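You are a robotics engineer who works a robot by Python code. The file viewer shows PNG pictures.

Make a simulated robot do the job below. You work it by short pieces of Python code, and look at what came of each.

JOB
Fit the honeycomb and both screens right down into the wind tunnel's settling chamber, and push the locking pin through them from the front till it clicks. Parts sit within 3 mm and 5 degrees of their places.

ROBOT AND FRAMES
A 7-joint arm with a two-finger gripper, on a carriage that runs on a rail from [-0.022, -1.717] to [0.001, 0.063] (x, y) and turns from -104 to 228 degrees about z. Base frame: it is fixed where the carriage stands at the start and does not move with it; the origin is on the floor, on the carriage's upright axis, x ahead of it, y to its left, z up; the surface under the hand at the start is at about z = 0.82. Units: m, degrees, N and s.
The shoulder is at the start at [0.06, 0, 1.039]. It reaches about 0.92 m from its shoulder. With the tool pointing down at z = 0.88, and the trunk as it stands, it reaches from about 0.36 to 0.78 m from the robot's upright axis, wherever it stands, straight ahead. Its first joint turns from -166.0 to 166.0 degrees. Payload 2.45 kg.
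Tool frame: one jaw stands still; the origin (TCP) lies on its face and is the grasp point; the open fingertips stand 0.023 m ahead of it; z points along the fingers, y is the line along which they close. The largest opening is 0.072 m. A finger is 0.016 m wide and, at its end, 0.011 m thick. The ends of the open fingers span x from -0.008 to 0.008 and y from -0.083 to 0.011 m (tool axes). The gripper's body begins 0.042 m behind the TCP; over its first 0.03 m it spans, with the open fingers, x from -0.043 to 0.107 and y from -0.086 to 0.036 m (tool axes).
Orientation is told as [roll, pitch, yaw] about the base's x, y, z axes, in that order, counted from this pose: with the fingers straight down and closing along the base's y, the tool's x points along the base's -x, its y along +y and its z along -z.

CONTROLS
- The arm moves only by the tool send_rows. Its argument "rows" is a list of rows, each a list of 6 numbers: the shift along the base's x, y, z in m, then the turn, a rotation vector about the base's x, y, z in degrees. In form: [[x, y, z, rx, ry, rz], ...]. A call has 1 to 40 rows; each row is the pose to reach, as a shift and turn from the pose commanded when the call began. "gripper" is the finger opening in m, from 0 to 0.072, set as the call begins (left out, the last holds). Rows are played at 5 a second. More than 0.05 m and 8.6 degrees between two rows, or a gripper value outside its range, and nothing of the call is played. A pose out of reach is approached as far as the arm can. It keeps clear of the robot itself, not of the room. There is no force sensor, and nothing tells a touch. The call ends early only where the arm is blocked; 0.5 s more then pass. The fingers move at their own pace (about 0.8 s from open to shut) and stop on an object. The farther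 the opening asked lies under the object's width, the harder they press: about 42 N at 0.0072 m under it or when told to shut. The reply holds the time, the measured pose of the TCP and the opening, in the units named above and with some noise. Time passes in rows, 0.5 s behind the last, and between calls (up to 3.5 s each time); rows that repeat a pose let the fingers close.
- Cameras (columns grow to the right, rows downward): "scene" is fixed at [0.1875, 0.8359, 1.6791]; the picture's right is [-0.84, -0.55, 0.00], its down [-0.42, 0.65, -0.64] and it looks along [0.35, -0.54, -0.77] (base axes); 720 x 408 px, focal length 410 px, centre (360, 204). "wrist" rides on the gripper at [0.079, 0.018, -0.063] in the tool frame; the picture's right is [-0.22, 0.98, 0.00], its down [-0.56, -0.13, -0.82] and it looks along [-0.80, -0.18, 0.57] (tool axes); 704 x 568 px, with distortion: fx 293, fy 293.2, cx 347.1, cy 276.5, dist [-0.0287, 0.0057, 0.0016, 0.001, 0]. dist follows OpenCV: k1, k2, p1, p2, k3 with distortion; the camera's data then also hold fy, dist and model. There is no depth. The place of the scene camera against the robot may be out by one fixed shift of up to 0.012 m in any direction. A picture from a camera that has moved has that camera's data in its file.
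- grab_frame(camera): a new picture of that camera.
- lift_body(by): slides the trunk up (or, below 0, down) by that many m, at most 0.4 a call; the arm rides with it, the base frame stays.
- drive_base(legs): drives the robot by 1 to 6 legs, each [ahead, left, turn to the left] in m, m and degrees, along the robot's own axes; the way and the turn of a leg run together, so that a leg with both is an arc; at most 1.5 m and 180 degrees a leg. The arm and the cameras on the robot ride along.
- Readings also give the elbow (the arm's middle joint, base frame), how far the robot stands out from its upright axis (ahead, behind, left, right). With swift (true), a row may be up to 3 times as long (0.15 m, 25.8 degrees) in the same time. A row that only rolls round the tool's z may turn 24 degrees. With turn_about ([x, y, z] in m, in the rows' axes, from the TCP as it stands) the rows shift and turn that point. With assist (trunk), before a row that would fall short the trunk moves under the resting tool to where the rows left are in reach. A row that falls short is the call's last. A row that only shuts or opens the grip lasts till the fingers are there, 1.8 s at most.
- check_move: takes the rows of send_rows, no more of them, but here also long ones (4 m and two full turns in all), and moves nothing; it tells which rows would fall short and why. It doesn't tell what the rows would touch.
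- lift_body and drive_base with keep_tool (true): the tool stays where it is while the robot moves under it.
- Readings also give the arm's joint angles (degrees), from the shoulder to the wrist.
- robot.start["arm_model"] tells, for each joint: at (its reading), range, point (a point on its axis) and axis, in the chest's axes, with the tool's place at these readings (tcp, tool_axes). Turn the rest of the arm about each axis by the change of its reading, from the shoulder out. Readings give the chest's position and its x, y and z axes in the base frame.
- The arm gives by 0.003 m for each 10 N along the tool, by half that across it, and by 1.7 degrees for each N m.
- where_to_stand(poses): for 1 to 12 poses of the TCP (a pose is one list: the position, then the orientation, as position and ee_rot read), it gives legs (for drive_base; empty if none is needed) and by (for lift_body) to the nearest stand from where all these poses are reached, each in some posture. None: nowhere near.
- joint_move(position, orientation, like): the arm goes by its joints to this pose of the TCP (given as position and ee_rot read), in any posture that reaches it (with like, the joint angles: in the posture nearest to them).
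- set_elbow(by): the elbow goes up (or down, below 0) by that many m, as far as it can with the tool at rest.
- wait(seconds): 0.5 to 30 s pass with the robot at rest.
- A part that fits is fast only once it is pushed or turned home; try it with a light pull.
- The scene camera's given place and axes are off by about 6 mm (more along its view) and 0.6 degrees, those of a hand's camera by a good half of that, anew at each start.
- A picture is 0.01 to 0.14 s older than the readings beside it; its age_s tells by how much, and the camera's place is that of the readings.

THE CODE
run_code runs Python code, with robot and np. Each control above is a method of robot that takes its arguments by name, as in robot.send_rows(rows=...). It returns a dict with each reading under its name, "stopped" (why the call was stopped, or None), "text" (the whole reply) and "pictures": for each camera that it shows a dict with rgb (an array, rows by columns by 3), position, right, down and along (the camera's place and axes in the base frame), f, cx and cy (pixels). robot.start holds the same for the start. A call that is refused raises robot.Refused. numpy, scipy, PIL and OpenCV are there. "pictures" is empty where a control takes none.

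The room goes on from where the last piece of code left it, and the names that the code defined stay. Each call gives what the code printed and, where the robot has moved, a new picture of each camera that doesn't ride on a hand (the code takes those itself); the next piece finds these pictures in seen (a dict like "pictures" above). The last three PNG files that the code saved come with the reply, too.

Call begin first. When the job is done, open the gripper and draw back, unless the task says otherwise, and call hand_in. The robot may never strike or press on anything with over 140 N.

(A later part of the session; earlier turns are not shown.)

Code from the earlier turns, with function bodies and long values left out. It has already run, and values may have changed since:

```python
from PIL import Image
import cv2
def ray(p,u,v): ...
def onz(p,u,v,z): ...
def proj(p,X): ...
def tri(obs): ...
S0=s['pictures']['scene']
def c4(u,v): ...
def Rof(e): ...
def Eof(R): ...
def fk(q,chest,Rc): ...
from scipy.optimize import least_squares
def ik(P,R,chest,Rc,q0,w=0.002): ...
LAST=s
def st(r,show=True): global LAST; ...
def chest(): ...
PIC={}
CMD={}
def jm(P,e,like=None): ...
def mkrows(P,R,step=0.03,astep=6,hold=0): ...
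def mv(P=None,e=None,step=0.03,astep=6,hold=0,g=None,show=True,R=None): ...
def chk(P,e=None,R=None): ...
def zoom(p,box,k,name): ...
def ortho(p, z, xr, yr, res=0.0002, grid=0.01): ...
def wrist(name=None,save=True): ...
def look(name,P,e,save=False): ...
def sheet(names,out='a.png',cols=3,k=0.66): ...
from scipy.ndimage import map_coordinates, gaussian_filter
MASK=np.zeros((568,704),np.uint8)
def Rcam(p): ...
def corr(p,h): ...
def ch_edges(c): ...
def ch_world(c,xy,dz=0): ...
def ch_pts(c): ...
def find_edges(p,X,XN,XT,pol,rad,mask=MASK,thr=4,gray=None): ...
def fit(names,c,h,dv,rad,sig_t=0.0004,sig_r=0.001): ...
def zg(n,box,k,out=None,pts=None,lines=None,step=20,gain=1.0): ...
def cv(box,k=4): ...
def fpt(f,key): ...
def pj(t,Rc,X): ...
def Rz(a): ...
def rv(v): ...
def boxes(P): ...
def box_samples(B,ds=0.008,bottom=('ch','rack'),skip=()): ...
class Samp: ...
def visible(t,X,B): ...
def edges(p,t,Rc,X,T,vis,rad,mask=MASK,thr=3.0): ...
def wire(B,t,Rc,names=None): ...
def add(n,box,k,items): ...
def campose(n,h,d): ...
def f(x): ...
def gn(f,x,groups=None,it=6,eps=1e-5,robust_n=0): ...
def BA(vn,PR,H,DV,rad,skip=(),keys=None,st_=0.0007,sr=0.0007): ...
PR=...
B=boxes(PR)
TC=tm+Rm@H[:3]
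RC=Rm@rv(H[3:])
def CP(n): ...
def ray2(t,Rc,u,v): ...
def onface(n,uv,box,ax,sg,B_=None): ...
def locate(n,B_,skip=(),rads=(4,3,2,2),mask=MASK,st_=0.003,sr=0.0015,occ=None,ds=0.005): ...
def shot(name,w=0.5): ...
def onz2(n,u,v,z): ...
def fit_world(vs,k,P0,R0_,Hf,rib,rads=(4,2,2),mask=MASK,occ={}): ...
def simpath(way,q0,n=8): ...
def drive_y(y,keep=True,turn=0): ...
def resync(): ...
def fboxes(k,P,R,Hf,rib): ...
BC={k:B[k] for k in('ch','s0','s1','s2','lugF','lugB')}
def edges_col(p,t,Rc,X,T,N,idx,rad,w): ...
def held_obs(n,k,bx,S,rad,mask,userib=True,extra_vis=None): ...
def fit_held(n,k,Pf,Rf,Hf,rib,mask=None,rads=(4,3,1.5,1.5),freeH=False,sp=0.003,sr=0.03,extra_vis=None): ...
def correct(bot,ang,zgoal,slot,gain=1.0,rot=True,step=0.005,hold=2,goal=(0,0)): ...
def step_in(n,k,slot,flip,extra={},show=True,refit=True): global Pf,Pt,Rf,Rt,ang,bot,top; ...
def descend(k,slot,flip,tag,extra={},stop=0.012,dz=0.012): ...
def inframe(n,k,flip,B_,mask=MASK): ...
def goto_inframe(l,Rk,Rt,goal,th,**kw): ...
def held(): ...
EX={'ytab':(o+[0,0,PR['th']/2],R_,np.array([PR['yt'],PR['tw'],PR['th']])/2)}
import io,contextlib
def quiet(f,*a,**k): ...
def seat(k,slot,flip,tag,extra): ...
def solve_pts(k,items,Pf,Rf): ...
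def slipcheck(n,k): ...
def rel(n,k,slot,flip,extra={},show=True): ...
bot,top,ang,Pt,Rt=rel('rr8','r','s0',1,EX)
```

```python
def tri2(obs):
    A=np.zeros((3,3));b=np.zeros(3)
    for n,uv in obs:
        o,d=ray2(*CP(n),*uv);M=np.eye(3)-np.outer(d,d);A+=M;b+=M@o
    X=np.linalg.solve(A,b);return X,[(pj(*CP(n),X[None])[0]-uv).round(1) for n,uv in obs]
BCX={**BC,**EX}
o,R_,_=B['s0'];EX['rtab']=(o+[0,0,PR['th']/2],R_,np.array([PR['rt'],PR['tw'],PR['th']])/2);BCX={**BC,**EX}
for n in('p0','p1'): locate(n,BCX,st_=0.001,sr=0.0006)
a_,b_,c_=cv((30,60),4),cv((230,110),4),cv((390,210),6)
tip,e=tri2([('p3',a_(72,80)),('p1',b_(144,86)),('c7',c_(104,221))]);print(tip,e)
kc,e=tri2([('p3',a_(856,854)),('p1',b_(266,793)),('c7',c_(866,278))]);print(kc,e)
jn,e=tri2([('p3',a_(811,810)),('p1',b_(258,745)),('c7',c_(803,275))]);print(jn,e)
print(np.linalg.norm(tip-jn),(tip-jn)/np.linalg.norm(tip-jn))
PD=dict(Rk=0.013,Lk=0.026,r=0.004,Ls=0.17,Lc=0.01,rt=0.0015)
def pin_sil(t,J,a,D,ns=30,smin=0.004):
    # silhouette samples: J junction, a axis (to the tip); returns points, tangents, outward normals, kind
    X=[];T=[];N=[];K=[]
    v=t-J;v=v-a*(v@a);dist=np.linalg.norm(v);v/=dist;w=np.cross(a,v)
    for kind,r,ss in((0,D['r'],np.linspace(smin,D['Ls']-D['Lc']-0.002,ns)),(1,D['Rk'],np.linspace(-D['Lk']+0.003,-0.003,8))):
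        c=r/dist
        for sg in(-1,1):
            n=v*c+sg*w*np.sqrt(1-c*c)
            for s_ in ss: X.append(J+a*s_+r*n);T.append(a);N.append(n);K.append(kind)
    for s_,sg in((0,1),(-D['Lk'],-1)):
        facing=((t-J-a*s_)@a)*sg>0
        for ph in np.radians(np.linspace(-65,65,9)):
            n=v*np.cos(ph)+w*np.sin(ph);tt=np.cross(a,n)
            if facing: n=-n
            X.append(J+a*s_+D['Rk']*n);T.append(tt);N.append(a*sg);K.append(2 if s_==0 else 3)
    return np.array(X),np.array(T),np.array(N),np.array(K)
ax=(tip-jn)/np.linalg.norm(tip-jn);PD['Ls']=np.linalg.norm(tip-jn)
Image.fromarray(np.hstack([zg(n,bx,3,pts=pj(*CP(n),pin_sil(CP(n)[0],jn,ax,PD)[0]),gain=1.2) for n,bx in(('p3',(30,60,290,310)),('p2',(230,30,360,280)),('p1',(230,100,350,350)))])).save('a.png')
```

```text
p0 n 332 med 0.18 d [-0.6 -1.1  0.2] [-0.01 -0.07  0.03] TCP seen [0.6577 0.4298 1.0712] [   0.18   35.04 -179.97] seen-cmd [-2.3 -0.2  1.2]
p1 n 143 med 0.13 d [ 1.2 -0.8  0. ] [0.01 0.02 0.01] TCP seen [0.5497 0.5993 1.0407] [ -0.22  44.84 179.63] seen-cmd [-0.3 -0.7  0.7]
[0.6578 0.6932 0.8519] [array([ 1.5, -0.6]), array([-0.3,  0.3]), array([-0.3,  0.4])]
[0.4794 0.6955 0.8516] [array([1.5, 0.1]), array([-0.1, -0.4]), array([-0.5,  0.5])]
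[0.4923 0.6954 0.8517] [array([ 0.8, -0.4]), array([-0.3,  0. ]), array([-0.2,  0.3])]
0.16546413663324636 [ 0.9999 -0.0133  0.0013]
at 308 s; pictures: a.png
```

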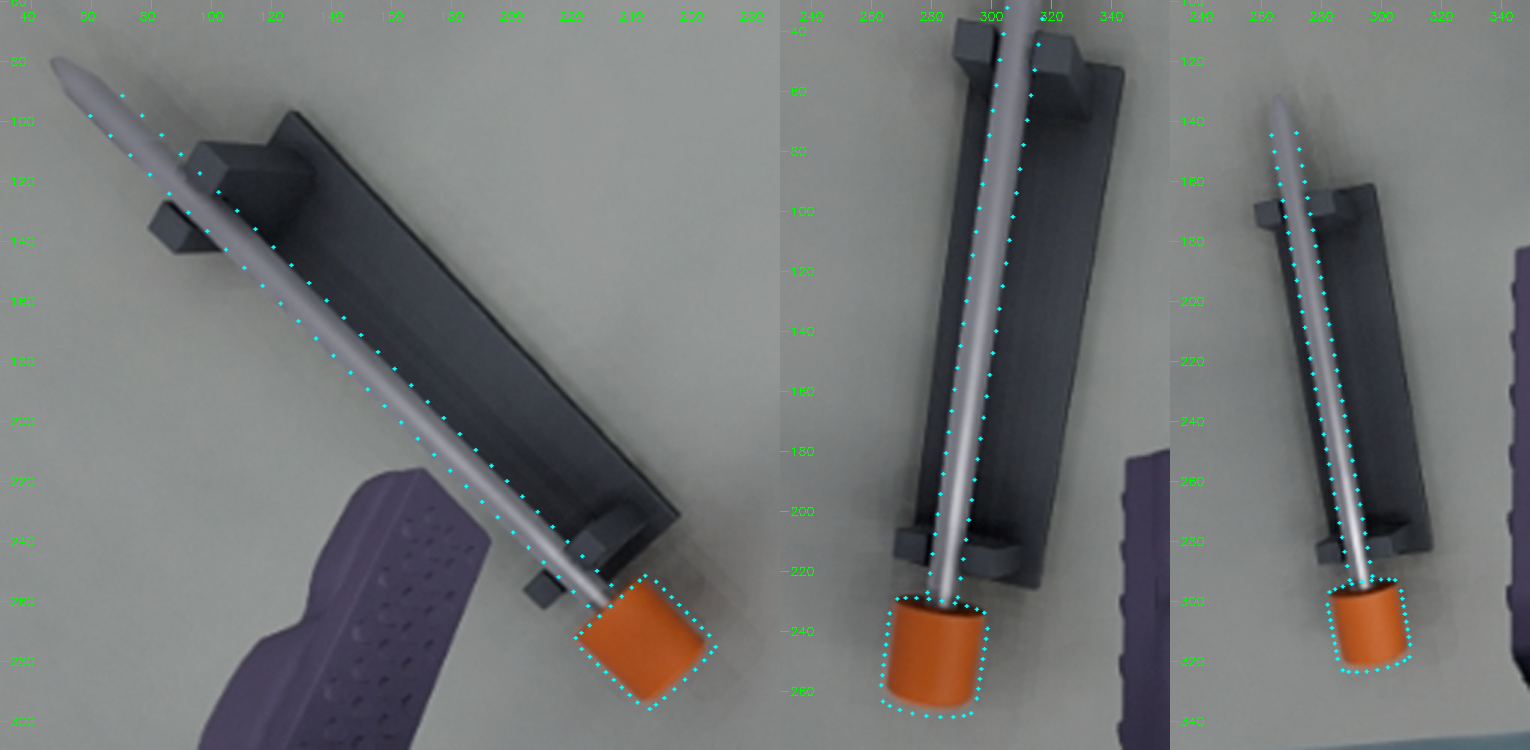

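```python
PD.update(Rk=0.012,Lk=0.024,r=0.0035)
RP=Rof([0,-30,-0.7])
for P in([0.4723,0.7076,0.863],[0.4723,0.71,0.92],[0.46,0.70,0.99],[0.39,0.468,0.993],[0.57,0.468,0.993]):
    for hd in(25,45):
        qq,e1,e2=ik(np.array(P),RP,np.array([0,0.06,1.087]),Rz(np.radians(hd)),np.array([-35,60,-20,50,-20,60,0.]));print(P,hd,qq.round(0),round(e1,1),round(e2,1))
mv([0.44,0.60,1.02],[0,0,90])
mv([0.44,0.62,1.0],R=RP)
chk([0.4723,0.71,0.863])
```

```text
[0.4723, 0.7076, 0.863] 25 [-47.  79. -31.  43. -11.  56.  52.] 0.0 0.0
[0.4723, 0.7076, 0.863] 45 [-28.  78. -34.  48.  -6.  52.  50.] 0.0 0.0
[0.4723, 0.71, 0.92] 25 [-47.  74. -31.  44. -13.  61.  49.] 0.0 0.0
[0.4723, 0.71, 0.92] 45 [-28.  73. -34.  49.  -8.  56.  47.] 0.0 0.0
[0.46, 0.7, 0.99] 25 [-50.  66. -32.  50. -14.  63.  46.] 0.0 0.0
[0.46, 0.7, 0.99] 45 [-30.  65. -35.  55.  -9.  59.  44.] 0.0 0.0
[0.39, 0.468, 0.993] 25 [-66.  42. -46. 115.   9.  18.  41.] 0.0 0.0
[0.39, 0.468, 0.993] 45 [-44.  41. -46. 117.  12.  16.  37.] 0.0 0.0
[0.57, 0.468, 0.993] 25 [-37.  49. -33.  89.   1.  28.  31.] 0.0 0.0
[0.57, 0.468, 0.993] 45 [-15.  49. -33.  90.   5.  27.  26.] 0.0 0.0
t 310.5 pos [0.4399, 0.6005, 1.0185] rot [0.1, 0.1, 89.9] g 0.0724 q [-27.5, 50.4, 1.3, 66.9, -21.7, 74.1, -56.7] stop None
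   err mm [-0.1  0.5 -1.5] deg [-0.1  0.1 -0.1]
t 314.2 pos [0.439, 0.6193, 1.0005] rot [0.3, -30.2, -0.8] g 0.0724 q [-58.5, 55.2, -41.4, 79.4, -0.3, 43.9, 42.8] stop None
   err mm [-1.  -0.7  0.5] deg [ 0.26 -0.2   0.05]
every row is in reach
at 314 s; pictures: scene
```

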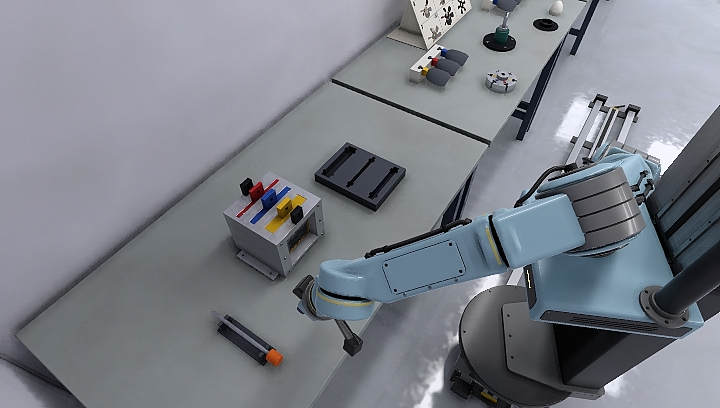

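```python
look('p4',[0.46,0.73,0.93],[0,-30,-0.7])
look('p5',[0.4735,0.716,0.895],[0,-30,-0.7])
for n in('p4','p5'): locate(n,BCX,st_=0.001,sr=0.0006)
Image.fromarray(np.vstack([zg(n,(0,80,704,380),2,pts=np.vstack([pj(*CP(n),pin_sil(CP(n)[0],jn,ax,PD)[0]),wire(BCX,*CP(n))[::3]]),gain=1.2) for n in('p4','p5')])).save('a.png')
```

```text
t 316.0 pos [0.4605, 0.7296, 0.9273] rot [0.3, -30.1, -1.1] g 0.0724 q [-49.7, 77.4, -40.9, 37.2, -4.3, 67.2, 44.6] stop None
   err mm [ 0.5 -0.4 -2.7] deg [ 0.26 -0.1  -0.25]
t 317.4 pos [0.4734, 0.7169, 0.8943] rot [0.3, -30.1, -1.1] g 0.0724 q [-49.0, 78.8, -39.8, 40.7, -2.6, 61.0, 46.2] stop None
   err mm [-0.1  0.9 -0.7] deg [ 0.26 -0.1  -0.25]
p4 n 167 med 0.32 d [ 0.9 -1.6  1.4] [-0.04 -0.01 -0.02] TCP seen [0.4598 0.7279 0.9302] [  0.35 -30.08  -1.07] seen-cmd [-0.2 -2.1  0.2]
p5 n 97 med 0.11 d [-0.7 -0.5 -0.5] [ 0.02  0.   -0.  ] TCP seen [0.4734 0.7153 0.8956] [  0.25 -30.18  -1.1 ] seen-cmd [-0.1 -0.7  0.6]
at 318 s; pictures: scene, a.png
```

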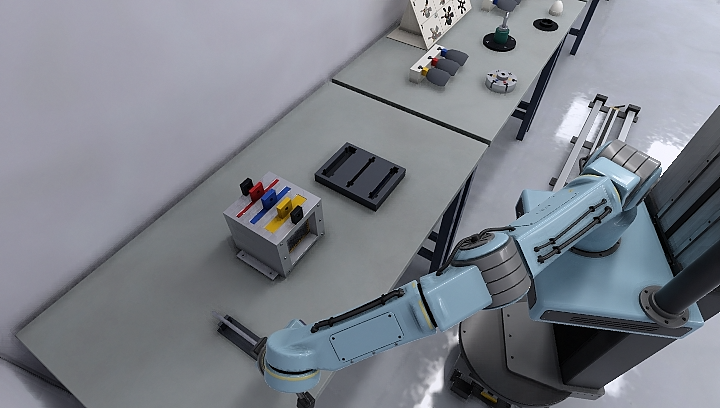

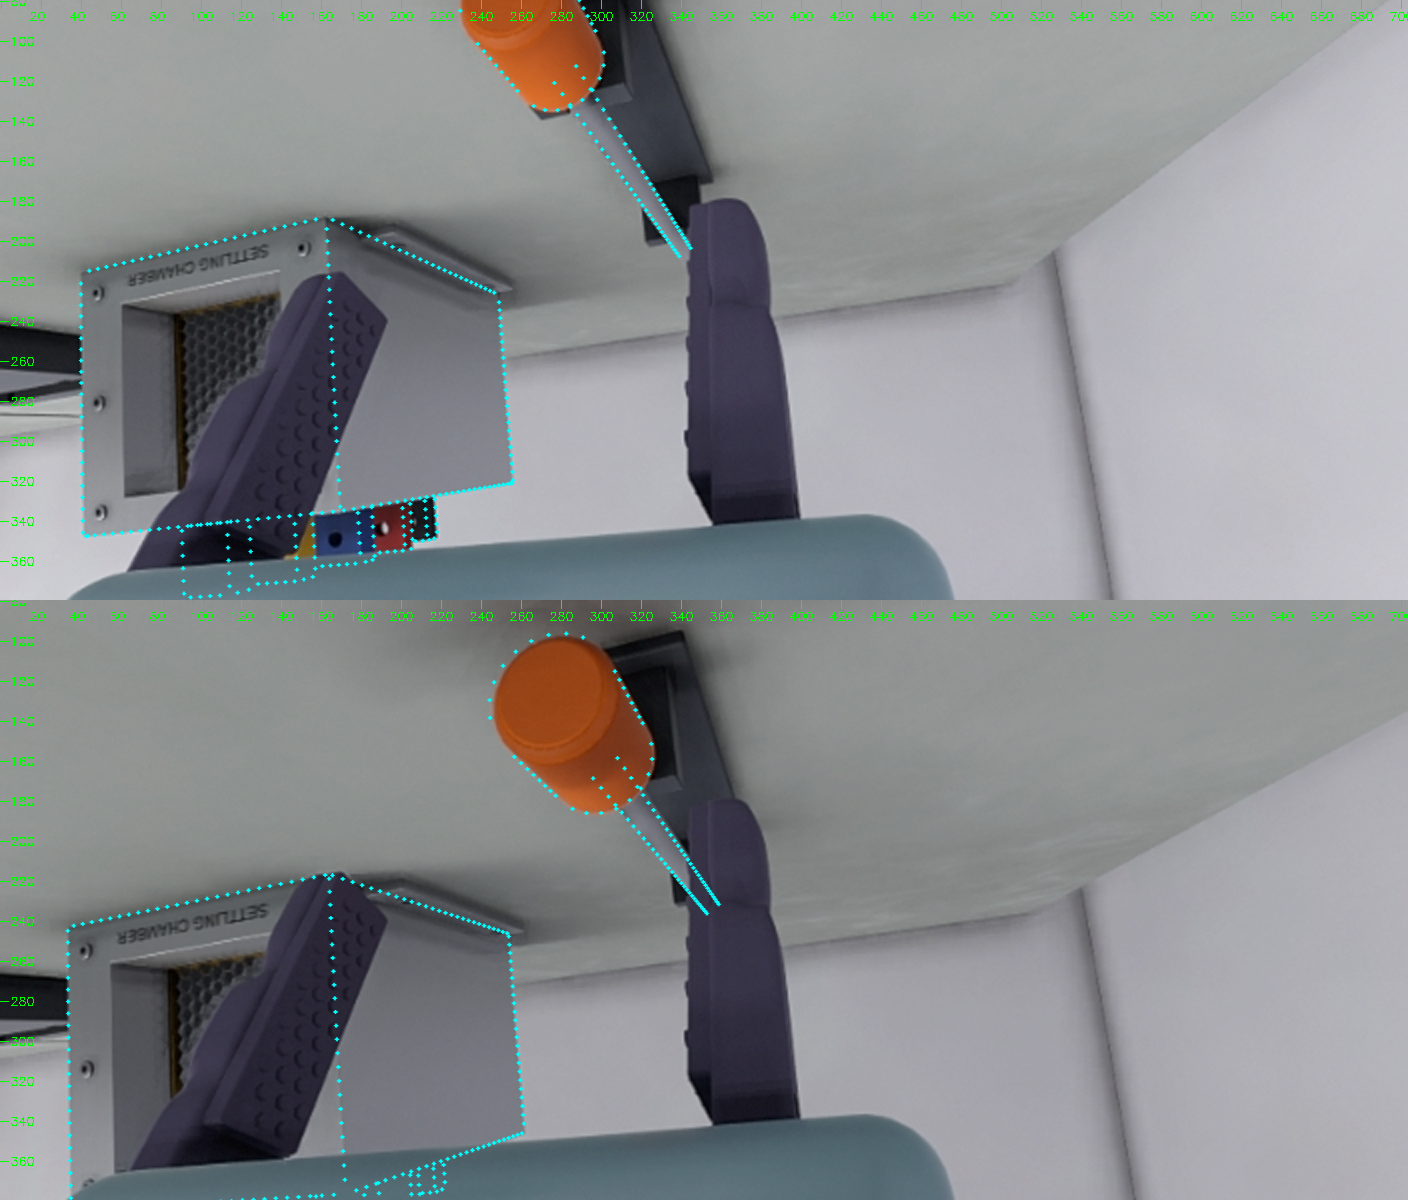

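```python
OR=np.array([1,0,-1.])
def fit_knob(n,J,a,mask,rads=(4,2,1.5),sa=0.003,shaft=False):
    # in tool frame
    x=np.zeros(6);PDk=dict(PD,Lk=0.0225)
    mk=lambda x:pin_sil(TC,J+x[:3],rv(x[3:])@a,PDk)
    for rad in rads:
        X,T,N,K=mk(x);u=pj(TC,RC,X);ok=(K>0)&(mask[np.clip(u[:,1].astype(int),0,567),np.clip(u[:,0].astype(int),0,703)]==0)
        N2=N.copy();r_=X-(J+x[:3]);aa=rv(x[3:])@a;r_-=np.outer(r_@aa,aa);N2[K>1]=r_[K>1]/np.linalg.norm(r_[K>1],axis=1)[:,None]
        o=edges_col(PIC[n],TC,RC,X,T,N2,np.where(ok)[0],rad,OR)
        f=lambda x:np.r_[((pj(TC,RC,mk(x)[0][o[:,0].astype(int)])-o[:,1:3])*o[:,3:5]).sum(1)/0.4,x[:3]/0.002,x[3:]/sa]
        x,r,sd=gn(f,x,it=3,robust_n=len(o))
    print(n,'knob n',len(o),'med',np.median(np.abs(r[:len(o)])*0.4).round(2),(x[:3]*1000).round(2),np.degrees(x[3:]).round(2))
    return J+x[:3],rv(x[3:])@a
def toolpose(n):
    t,Rc=CP(n);Rt=Rc@RC.T;return t-Rt@TC,Rt
ax=np.array([np.cos(-0.0125),np.sin(-0.0125),0])
Pt,Rt=toolpose('p5');Jt,at=fit_knob('p5',Rt.T@(jn-Pt),Rt.T@ax,MASK);print(Pt+Rt@Jt,jn)
mv([0.4725,0.712,0.8625],[-0.25,-29.85,-0.35],step=0.008,hold=2)
shot('p6');locate('p6',BCX,st_=0.001,sr=0.0006)
Pt,Rt=toolpose('p6');Jt,at=fit_knob('p6',Rt.T@(jn-Pt),Rt.T@ax,MASK);print(Jt*1000,at,'J rel world',Rt@Jt*1000)
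zg('p6',(130,120,450,380),3,'a.png',pts=pj(TC,RC,pin_sil(TC,Jt,at,PD)[0]),gain=1.2);
```

```text
p5 knob n 34 med 0.34 [ 0.54  0.57 -0.68] [-0.02 -0.03 -0.03]
[0.4915 0.696  0.852 ] [0.4923 0.6954 0.8517]
t 319.4 pos [0.4718, 0.7105, 0.8607] rot [0.0, -29.7, -0.4] g 0.0724 q [-49.0, 80.9, -38.9, 42.0, -1.5, 57.5, 47.5] stop None
   err mm [-0.7 -1.5 -1.8] deg [0.22 0.15 0.07]
p6 n 73 med 0.1 d [-0.5  0.3  1.6] [-0.02  0.   -0.  ] TCP seen [0.4712 0.7103 0.8634] [  0.05 -29.81  -0.41] seen-cmd [-1.3 -1.7  0.9]
p6 knob n 24 med 0.1 [ 0.55  0.13 -0.72] [-0.02 -0.02 -0.03]
[-12.0468 -14.6628  19.9733] [-0.8678 -0.0051  0.4968] J rel world [ 20.2822 -14.7918 -11.3532]
at 320 s; pictures: scene, a.png
```

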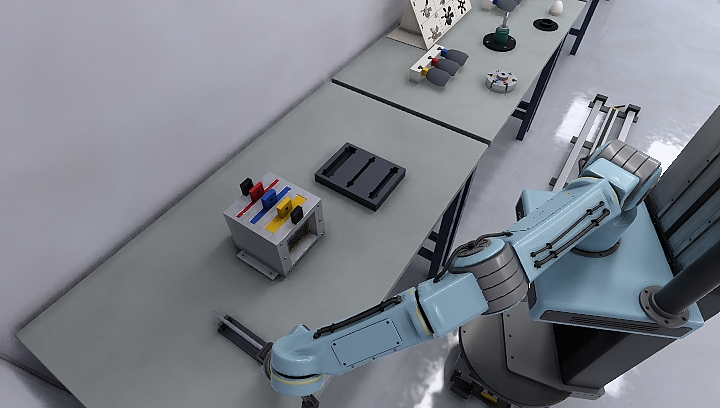

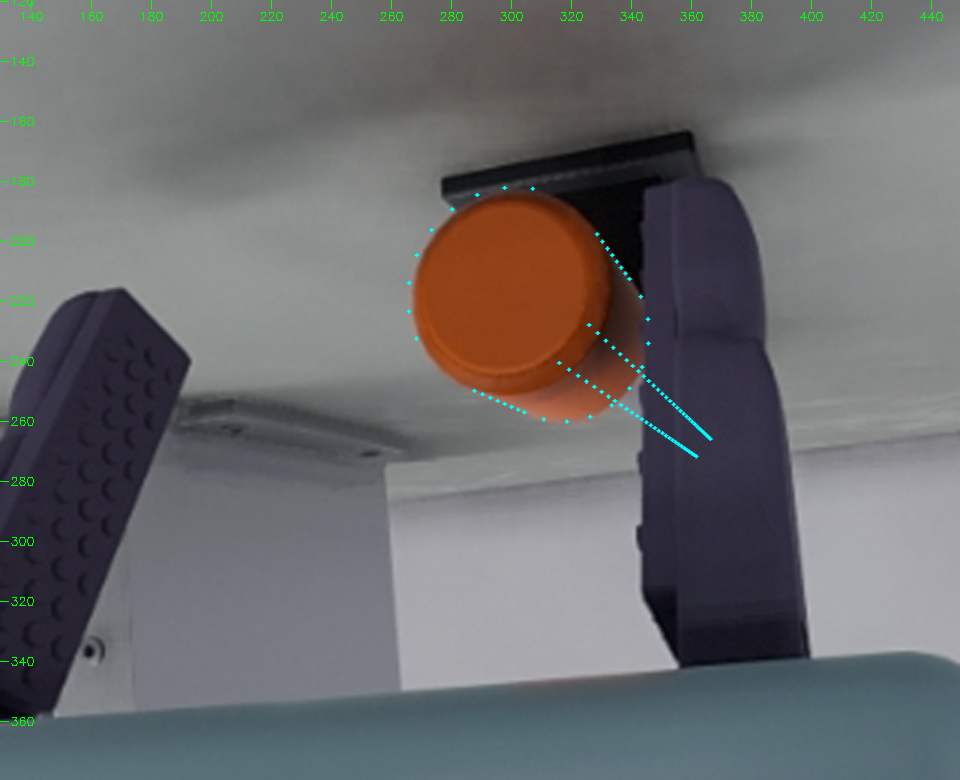

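```python
mv(CMD['P']+[0,-0.0028,0],[-0.25,-29.85,-0.65],hold=3,g=0.03)
shot('p7')
mv(hold=5,g=0.0)
shot('p8')
mv(CMD['P']+[0,0,0.035],step=0.004)
shot('p9')
MASKP=np.zeros((568,704),np.uint8)
cv2.fillPoly(MASKP,[np.array([[339,172],[386,172],[403,335],[470,335],[515,568],[0,568],[0,400],[60,360],[180,350],[232,215],[245,190],[280,188],[298,215],[274,350],[339,340]])],1)
Image.fromarray(np.vstack([zg(n,(200,160,420,290),4,gain=1.2) for n in('p7','p8','p9')])).save('a.png')
r=robot.grab_frame(camera='scene');Image.fromarray(r['pictures']['scene']['rgb']).crop((190,280,330,400)).resize((980,840),Image.BICUBIC).save('b.png')
```

```text
t 320.8 pos [0.4729, 0.7089, 0.8616] rot [0.1, -29.8, -0.7] g 0.0303 q [-49.3, 80.4, -38.9, 43.1, -1.4, 56.9, 47.8] stop None
   err mm [ 0.4 -0.3 -0.9] deg [0.3  0.05 0.12]
t 323.1 pos [0.473, 0.7088, 0.8614] rot [0.1, -29.8, -0.7] g 0.0223 q [-49.3, 80.5, -39.0, 43.1, -1.4, 56.9, 47.9] stop None
   err mm [ 0.5 -0.4 -1.1] deg [0.3  0.05 0.12]
t 325.9 pos [0.4725, 0.7082, 0.896] rot [0.1, -29.7, -0.7] g 0.0223 q [-49.7, 76.8, -39.0, 45.0, -2.3, 58.6, 45.8] stop None
   err mm [ 0.  -1.  -1.5] deg [0.31 0.15 0.12]
at 326 s; pictures: scene, a.png, b.png
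```

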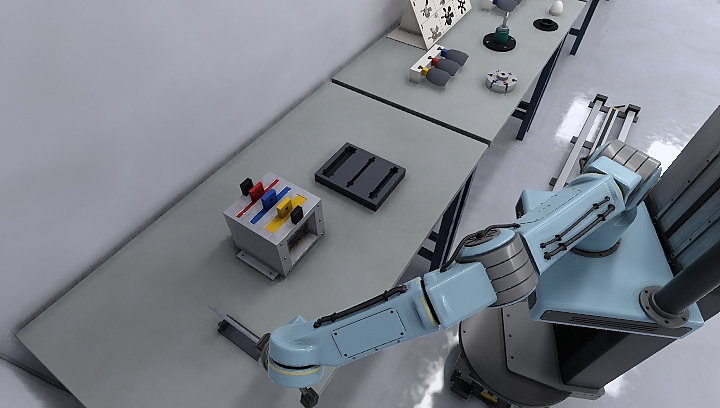

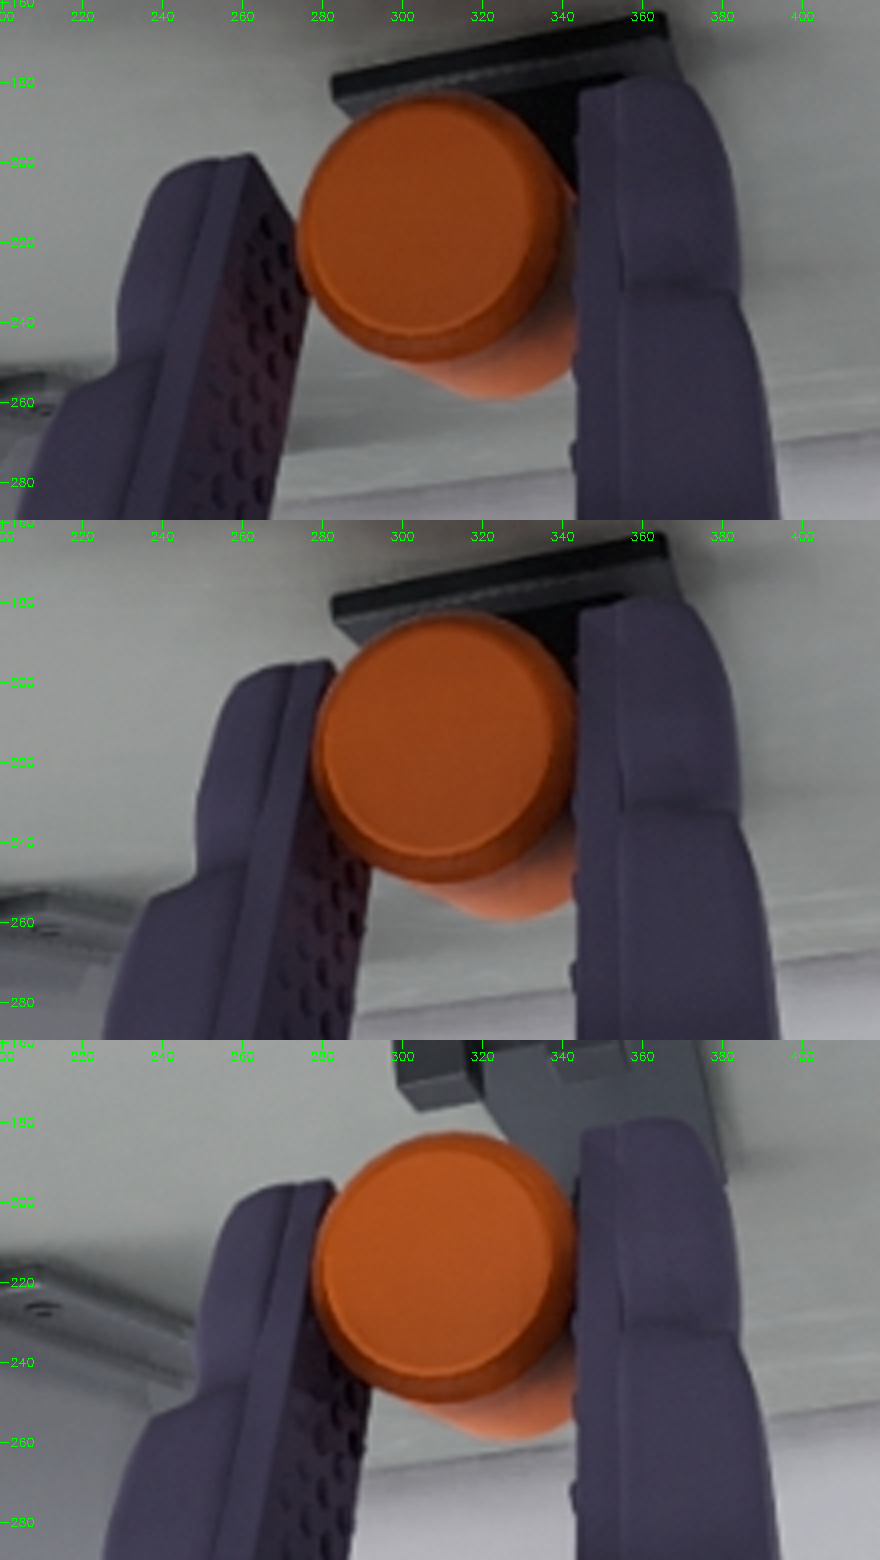

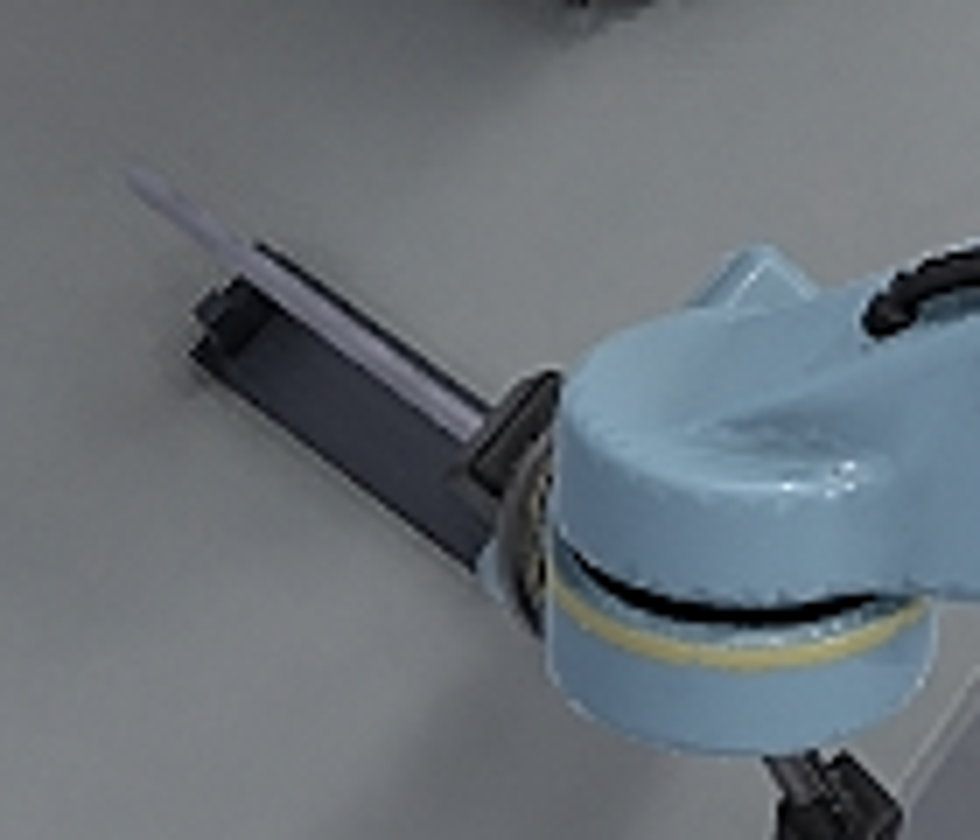

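```python
for n in('p7','p8','p9'): locate(n,BCX,st_=0.001,sr=0.0006)
Pt,Rt=toolpose('p7');a7=Rt.T@ax;print(a7)
J7,a7_=fit_knob('p7',Jt+[0,0.002,0],a7,MASKP,sa=0.03);print(J7*1000,a7_)
J8,a8=fit_knob('p8',J7+[0,0.0015,0],a7_,MASKP,sa=0.03);print(J8*1000,a8)
J9,a9=fit_knob('p9',J8,a8,MASKP,sa=0.03,rads=(2,1.5));print(J9*1000,a9)
# scene camera calibration
def pjs(x,X):
    c=(X-(S0['position']+x[:3]))@(rv(x[3:6])@Rcam(S0));return np.stack([S0['f']*c[:,0]/c[:,2]+S0['cx'],S0['f']*c[:,1]/c[:,2]+S0['cy']],1)
def edges_s(img,x,X,T,vis,rad,thr=4):
    g=gaussian_filter(img.astype(np.float32),(0.6,0.6,0));idx=np.where(vis)[0];u=pjs(x,X[idx]);tt=pjs(x,X[idx]+T[idx]*0.001)-u;tt/=np.linalg.norm(tt,axis=1)[:,None];n=np.stack([-tt[:,1],tt[:,0]],1)
    ss=np.arange(-rad,rad+0.01,0.25);pr=0
    for k in(-1,0,1):
        q=(u[:,None]+ss[None,:,None]*n[:,None]+k*tt[:,None]).astype(np.float32);pr=pr+cv2.remap(g,q[...,0],q[...,1],cv2.INTER_CUBIC)/3
    d=gaussian_filter(np.sqrt((np.gradient(pr,0.25,axis=1)**2).mean(2)),(0,1.5));j=d.argmax(1);ii=np.arange(len(j));good=(j>0)&(j<len(ss)-1)&(d[ii,j]>thr);j=np.clip(j,1,len(ss)-2)
    den=d[ii,j-1]-2*d[ii,j]+d[ii,j+1];off=np.where(den<-1e-9,0.5*(d[ii,j-1]-d[ii,j+1])/np.minimum(den,-1e-9),0)*0.25
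    return np.c_[idx,u+(ss[j]+off)[:,None]*n,n][good]
xs=np.zeros(6);S=Samp(box_samples(B,0.005));X,T=S.pts(B)
pts3=np.array([B['ch'][0]+B['ch'][1]@(B['ch'][2]*l) for l in((-1,1,1),(-1,-1,1),(1,1,1),(1,-1,1))]+[tip]);uv=np.array([c4(345,580),c4(525,395),c4(133,455),c4(318,287),c4(90,848)])
xs=least_squares(lambda x:np.r_[(pjs(x,pts3)-uv).ravel()/0.5,x[:3]/0.01,x[3:]/0.01],xs,x_scale=0.001).x
for rad in(2,1.5,1.5):
    o=edges_s(S0['rgb'],xs,X,T,visible(S0['position'],X,B),rad)
    xs,r,sd=gn(lambda x:np.r_[((pjs(x,X[o[:,0].astype(int)])-o[:,1:3])*o[:,3:5]).sum(1)/0.3,x[:3]/0.01,x[3:]/0.01],xs,it=3,robust_n=len(o))
print(xs[:3]*1000,np.degrees(xs[3:]),len(o),np.median(np.abs(r[:len(o)]))*0.3)
def strip(img,J,a,k=8,w=7):
    ss=np.arange(0,0.18,0.00025);u=pjs(xs,J+ss[:,None]*a);t=u[-1]-u[0];t/=np.linalg.norm(t);n=np.array([-t[1],t[0]])
    q=(u[None]+np.arange(-w,w+0.01,1/k)[:,None,None]*n).astype(np.float32);im=cv2.remap(img,q[...,0],q[...,1],cv2.INTER_CUBIC)
    im2=im.copy();im2[w*k,::10]=(0,255,255);im2[:,660]=(0,255,255);return im,im2
Pt,Rt=toolpose('p9');sc9=robot.grab_frame(camera='scene')['pictures']['scene']['rgb']
Image.fromarray(np.vstack([strip(S0['rgb'],jn,ax)[1],strip(sc9,Pt+Rt@J9,Rt@a7)[1]])).resize((1440,452)).save('a.png')
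```

```text
p7 n 62 med 0.1 d [-1.  -0.4  0.8] [ 0.   -0.01 -0.03] TCP seen [0.4707 0.7083 0.863 ] [ -0.08 -29.77  -0.69] seen-cmd [-1.8 -0.9  0.5]
p8 n 56 med 0.14 d [-1.7  0.5  0.8] [ 0.   -0.01 -0.02] TCP seen [0.4702 0.7091 0.863 ] [ -0.08 -29.8   -0.72] seen-cmd [-2.3 -0.1  0.5]
p9 n 74 med 0.12 d [-2.  -0.5  0.4] [ 0.01 -0.   -0.02] TCP seen [0.47   0.7085 0.8995] [  0.04 -29.67  -0.75] seen-cmd [-2.5 -0.7  2. ]
[-0.868   0.0003  0.4965]
p7 knob n 18 med 0.09 [-0.89  0.44  0.65] [-0.06 -0.08 -0.1 ]
[-12.9417 -12.2257  20.6189] [-0.8687  0.0023  0.4953]
p8 knob n 14 med 0.06 [-0.37 -0.19 -0.04] [-0.17 -0.33 -0.3 ]
[-13.3077 -10.915   20.576 ] [-0.8716  0.0082  0.4902]
p9 knob n 16 med 0.06 [ 0.48  0.12 -0.4 ] [-0.09 -0.11 -0.16]
[-12.8237 -10.7927  20.1806] [-0.8725  0.0115  0.4885]
[-6.7679  6.9746  2.5396] [ 0.01    0.1748 -0.0094] 1007 0.11064040130632899
at 326 s; pictures: a.png
```

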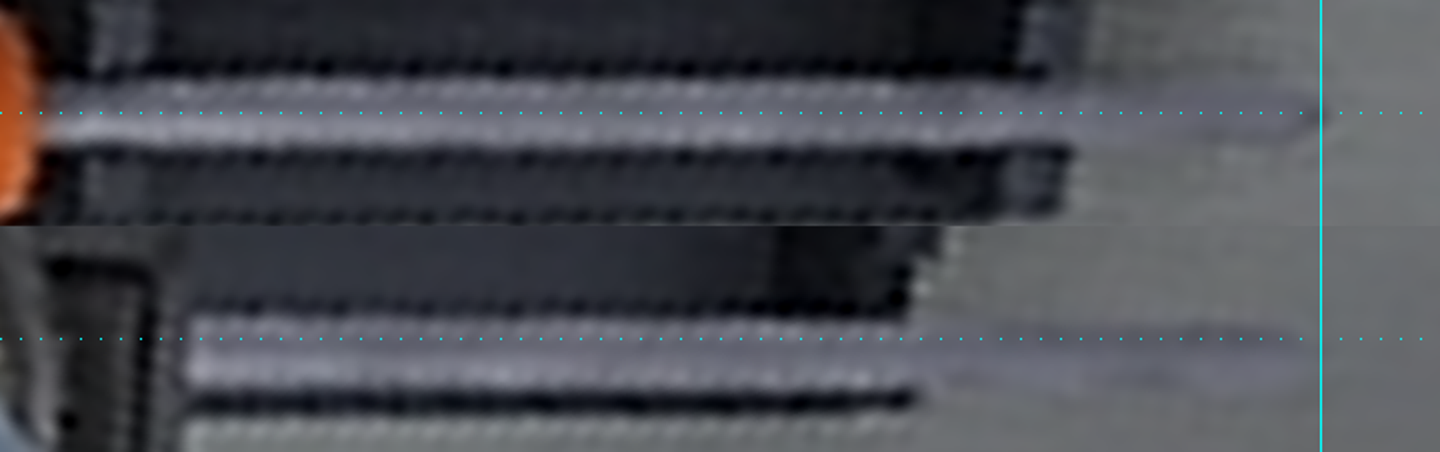

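```python
mv([0.43,0.69,0.95],step=0.015)
mv([0.388,0.64,0.99],step=0.015)
mv([0.3885,0.4695,0.9915],step=0.015,hold=2)
assert LAST['grip_width']>0.02
shot('q1')
HZ=0.0205
Rch=Rz(PR['ca']);HOLE=np.array([PR['cx'],PR['cy'],PR['cz']+HZ])+Rch@[-PR['Lx']/2,0,0]
def shaft_off(img,J,a,s0=0.05,s1=0.15):
    im,_=strip(img,J,a);im=im.astype(float);out=[]
    for sa in np.arange(s0,s1-0.019,0.02):
        seg=im[:,int(sa/0.00025):int((sa+0.02)/0.00025)].mean(1);c=seg[:,2]-seg[:,1];c=c-np.median(np.r_[c[:15],c[-15:]]);c=np.clip(c-0.3*c.max(),0,None)
        out.append(((c*np.arange(len(c))).sum()/c.sum()-56)/8)
    return np.array(out).round(2)
def pinrel(n,show=True):
    global Pt,Rt
    Pt,Rt=locate(n,BCX,mask=MASKP2,st_=0.0015,sr=0.0006,ds=0.004,rads=(4,2,1.5))
    J=Pt+Rt@JP;a=Rt@AP;tp=Rch.T@(J+a*0.165-HOLE);j=Rch.T@(J-HOLE)
    print('tip',(tp*1000).round(2),'junction',(j*1000).round(2))
    sc=robot.grab_frame(camera='scene')['pictures']['scene']['rgb'];PIC[n]['scene']=sc
    if show:
        zg(n,(180,100,520,380),3,'a.png',pts=wire(BCX,*CP(n))[::2],gain=1.2)
        Image.fromarray(strip(sc,J,a)[1]).resize((1440,226)).save('b.png')
    return tp,j,J,a,sc
MASKP2=MASKP.copy();cv2.circle(MASKP2,(314,222),44,1,-1)
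JP=np.array([-0.0128,-0.0111,0.0202]);AP=np.array([-0.8685,0.0,0.4957]);AP/=np.linalg.norm(AP)
tp,j,J,a,sc=pinrel('q1');print(shaft_off(sc,J,a),shaft_off(S0['rgb'],jn,ax,0.13,0.16))
fit_knob('q1',J9,a9,MASKP,sa=0.03,rads=(2,1.5))
```

```text
t 327.8 pos [0.4311, 0.6898, 0.9482] rot [0.1, -29.7, -0.7] g 0.0223 q [-56.6, 67.0, -39.7, 60.8, -2.2, 53.9, 46.6] stop None
   err mm [ 1.1 -0.2 -1.8] deg [0.31 0.15 0.12]
t 329.4 pos [0.3874, 0.6398, 0.9898] rot [0.0, -29.7, -0.7] g 0.0223 q [-64.0, 55.9, -41.7, 80.6, -1.8, 45.4, 48.2] stop None
   err mm [-0.6 -0.2 -0.2] deg [0.22 0.15 0.07]
t 332.2 pos [0.3885, 0.469, 0.9903] rot [0.1, -29.7, -0.7] g 0.0223 q [-64.2, 40.8, -43.2, 115.7, 1.9, 17.9, 48.1] stop None
   err mm [ 0.  -0.5 -1.2] deg [0.31 0.15 0.12]
q1 n 229 med 0.13 d [ 2.4 -0.8 -0.2] [ 0.03  0.01 -0.01] TCP seen [0.3893 0.4685 0.9914] [ -0.   -29.66  -0.7 ] seen-cmd [ 0.8 -1.  -0.1]
tip [-14.51  -0.32  -1.53] junction [-179.51   -0.12   -1.38]
[0.14 0.19 0.28 0.2  0.36] [0.07]
q1 knob n 16 med 0.08 [-0.33 -0.21  0.32] [ 0.19 -0.41  0.35]
at 333 s; pictures: scene, a.png, b.png
```

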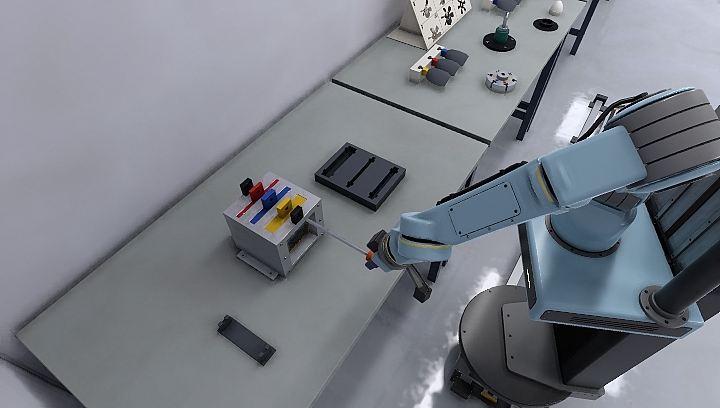

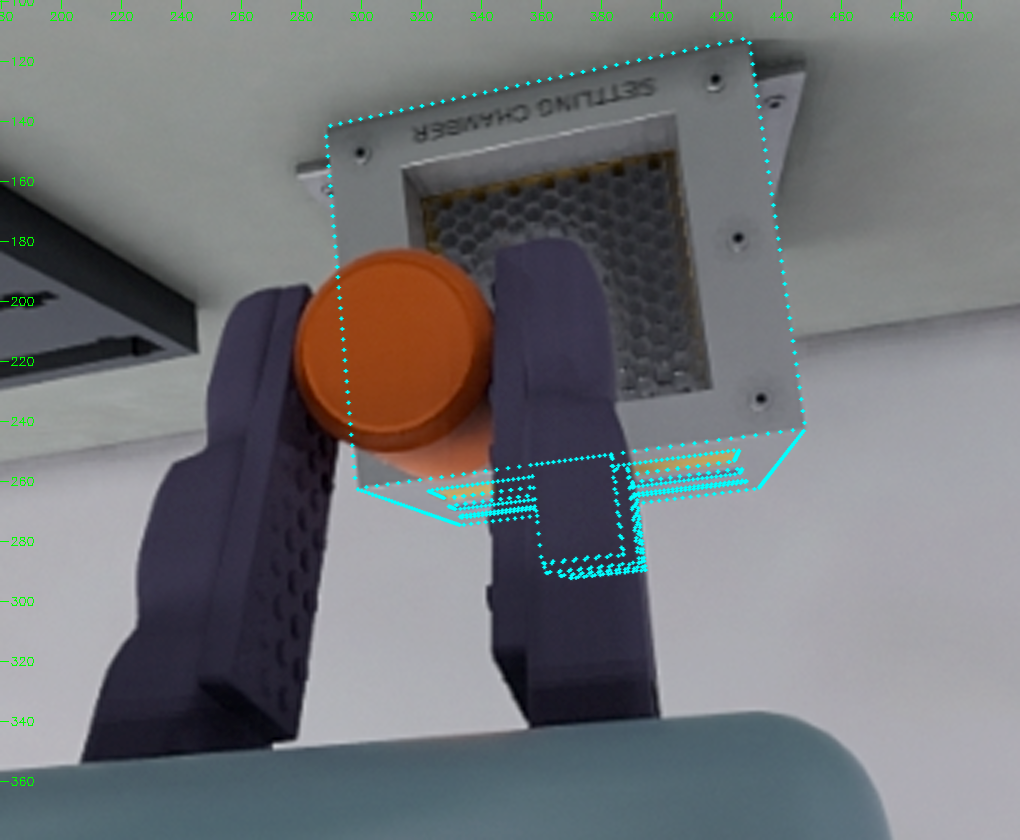

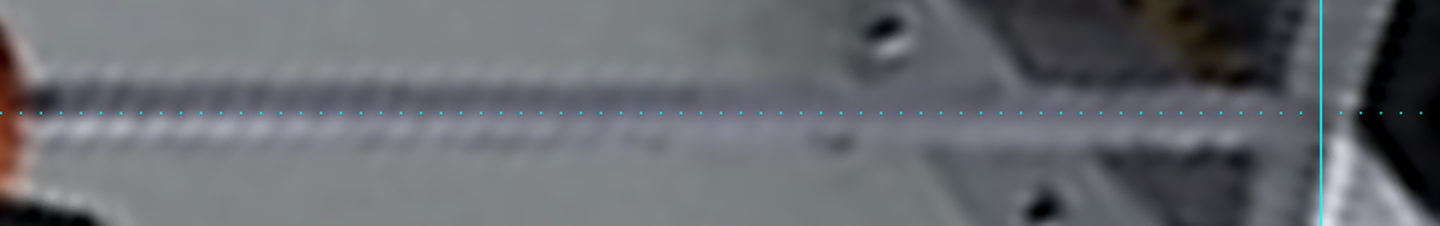

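```python
def knobsig(n):
    g=PIC[n]['rgb'][170:275,265:345].astype(float);m=np.clip(((g[...,0]-g[...,2])/(g.sum(2)+1)-0.12)/0.1,0,1);v,u=np.mgrid[170:275,265:345]
    return np.array([(m*u).sum()/m.sum(),(m*v).sum()/m.sum(),m.sum()]).round(2)
def feed(n,dx,gain=0.6,show=False,step=0.002,goal=(0.0003,0)):
    global tp,j,J,a,sc
    c=np.clip(-np.array([j[1]-goal[0],j[2]-goal[1]])*gain,-0.0015,0.0015)
    mv(CMD['P']+Rch@[dx,c[0],c[1]],step=step,hold=1,show=False)
    shot(n)
    b=io.StringIO()
    with contextlib.redirect_stdout(b): tp,j,J,a,sc=pinrel(n,show)
    print(n,'tip',(tp*1000).round(1),'jn',(j*1000).round(1),'seen-cmd',((Pt-CMD['P'])*1000).round(1),'rot',Eof(Rt).round(2),'knob',knobsig(n),LAST['grip_width'],LAST['stopped'])
print(knobsig('q1'))
feed('q2',0.011,gain=1.0);print(shaft_off(sc,J,a))
feed('q3',0.006);feed('q4',0.005);feed('q5',0.005,show=True);print(shaft_off(sc,J,a))
Image.fromarray(sc).crop((260,180,400,290)).resize((980,770),Image.BICUBIC).save('c.png')
```

```text
[ 313.11  220.09 4236.41]
q2 tip [-3.4 -0.4  0.2] jn [-168.4   -0.2    0.2] seen-cmd [ 0.9 -1.4  0.1] rot [  0.05 -29.71  -0.74] knob [ 313.19  220.35 4260.82] 0.0223 None
[-0.    0.12  0.22  0.07  0.93]
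q3 tip [2.1 0.2 0.3] jn [-162.9    0.5    0.2] seen-cmd [ 0.4 -1.   0.2] rot [  0.14 -29.75  -0.8 ] knob [ 313.15  220.33 4273.51] 0.0223 None
q4 tip [ 7.1 -0.2  0.6] jn [-157.9   -0.2    0.7] seen-cmd [ 0.4 -1.7  0.8] rot [  0.06 -29.7   -0.66] knob [ 313.11  220.18 4257.7 ] 0.0223 None
q5 tip [12.1  0.1 -0. ] jn [-152.9    0.5   -0.1] seen-cmd [ 0.4 -1.2  0.4] rot [  0.07 -29.74  -0.8 ] knob [ 313.07  220.11 4264.14] 0.0223 None
[0.18 0.09 0.25 0.83 1.33]
at 339 s; pictures: scene, a.png, b.png, c.png
```

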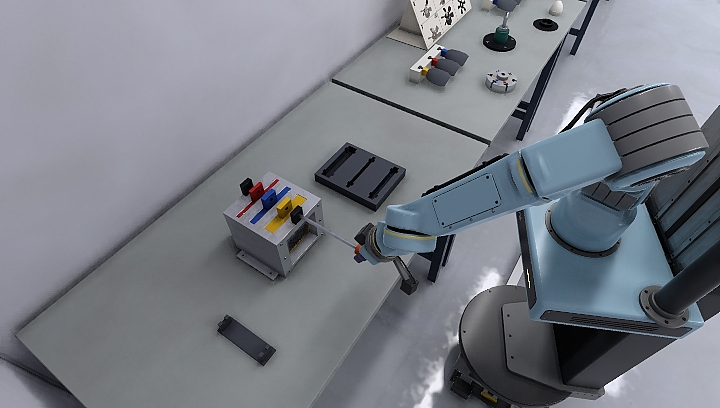

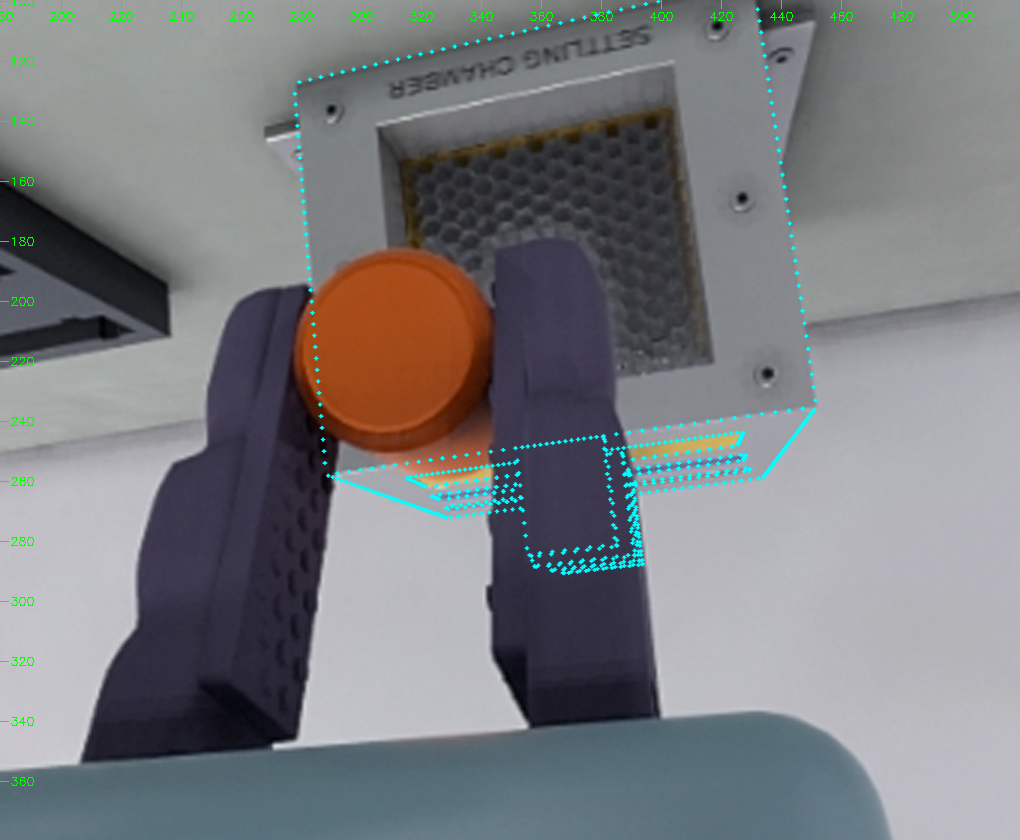

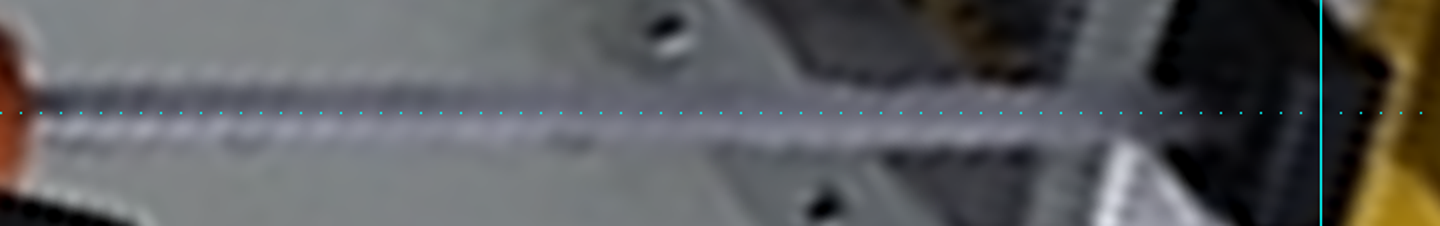

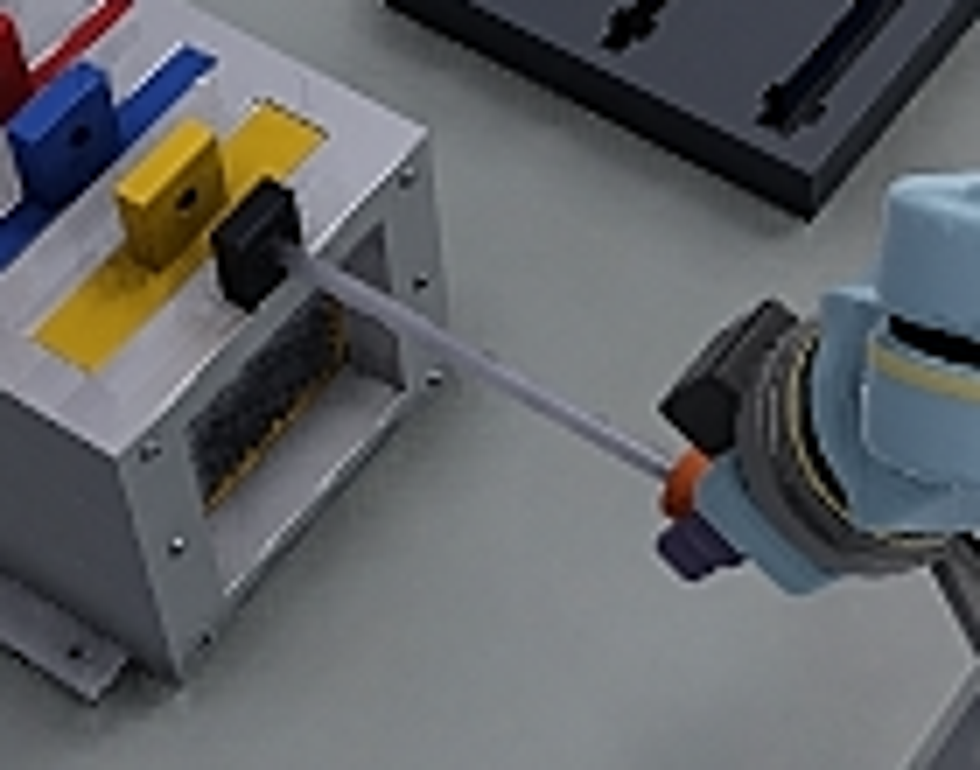

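```python
k0=knobsig('q5');i=0
while tp[0]<0.146:
    x0=tp[0];d=min(0.008,0.149-tp[0]);n='qq%d'%i;feed(n,d,gain=0.5);i+=1
    if LAST['stopped'] or tp[0]-x0<d-0.002 or np.abs(knobsig(n)-k0)[:2].max()>1.2: print('HALT');break
pinrel(n)
Image.fromarray(sc).crop((220,160,360,270)).resize((980,770),Image.BICUBIC).save('c.png')
```

```text
qq0 tip [20.5 -0.  -0. ] jn [-144.5    0.2   -0.1] seen-cmd [ 0.8 -1.4  0.3] rot [  0.11 -29.75  -0.76] knob [ 312.92  220.03 4233.27] 0.0223 None
qq1 tip [28.8 -0.2  0.7] jn [-136.2    0.2    0.7] seen-cmd [ 1.1 -1.5  1.1] rot [  0.13 -29.72  -0.83] knob [ 312.76  219.74 4206.75] 0.0223 None
qq2 tip [36.5  0.2 -0.2] jn [-128.5    0.5    0. ] seen-cmd [ 0.8 -1.2  0.8] rot [  0.12 -29.64  -0.82] knob [ 312.72  219.73 4223.96] 0.0223 None
qq3 tip [44.  -0.  -0.3] jn [-121.     0.3   -0.2] seen-cmd [ 0.3 -1.3  0.6] rot [  0.09 -29.69  -0.8 ] knob [ 312.65  219.81 4212.37] 0.0223 None
qq4 tip [51.6  0.9 -0.5] jn [-113.4    1.3   -0.4] seen-cmd [-0.1 -0.3  0.2] rot [  0.04 -29.68  -0.77] knob [ 312.58  219.72 4221.62] 0.0223 None
qq5 tip [60.  -0.  -0.8] jn [-105.     0.4   -0.9] seen-cmd [ 0.3 -0.7 -0.5] rot [  0.1  -29.77  -0.82] knob [ 312.55  219.67 4222.92] 0.0223 None
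qq6 tip [67.8  0.4  0.2] jn [-97.2   0.6   0.5] seen-cmd [ 0.1 -0.4  0.5] rot [ -0.06 -29.63  -0.69] knob [ 312.5   219.63 4230.56] 0.0223 None
qq7 tip [75.5 -0.1  0.8] jn [-89.5  -0.1   0.8] seen-cmd [-0.3 -1.   1.1] rot [  0.09 -29.7   -0.67] knob [ 312.48  219.6  4230.11] 0.0223 None
qq8 tip [80.3 -0.1  0.6] jn [-84.7   1.    0.6] seen-cmd [-3.4  0.   1.3] rot [  0.1  -29.71  -1.06] knob [ 312.44  219.64 4261.47] 0.0223 None
HALT
qq8 n 216 med 0.18 d [ 1.6 -0.4  0.4] [0.01 0.01 0.  ] TCP seen [0.4841 0.4687 0.9934] [  0.1  -29.71  -1.06] seen-cmd [-3.4  0.   1.3]
tip [80.26 -0.11  0.61] junction [-84.74   0.99   0.63]
at 355 s; pictures: scene, a.png, b.png, c.png
```

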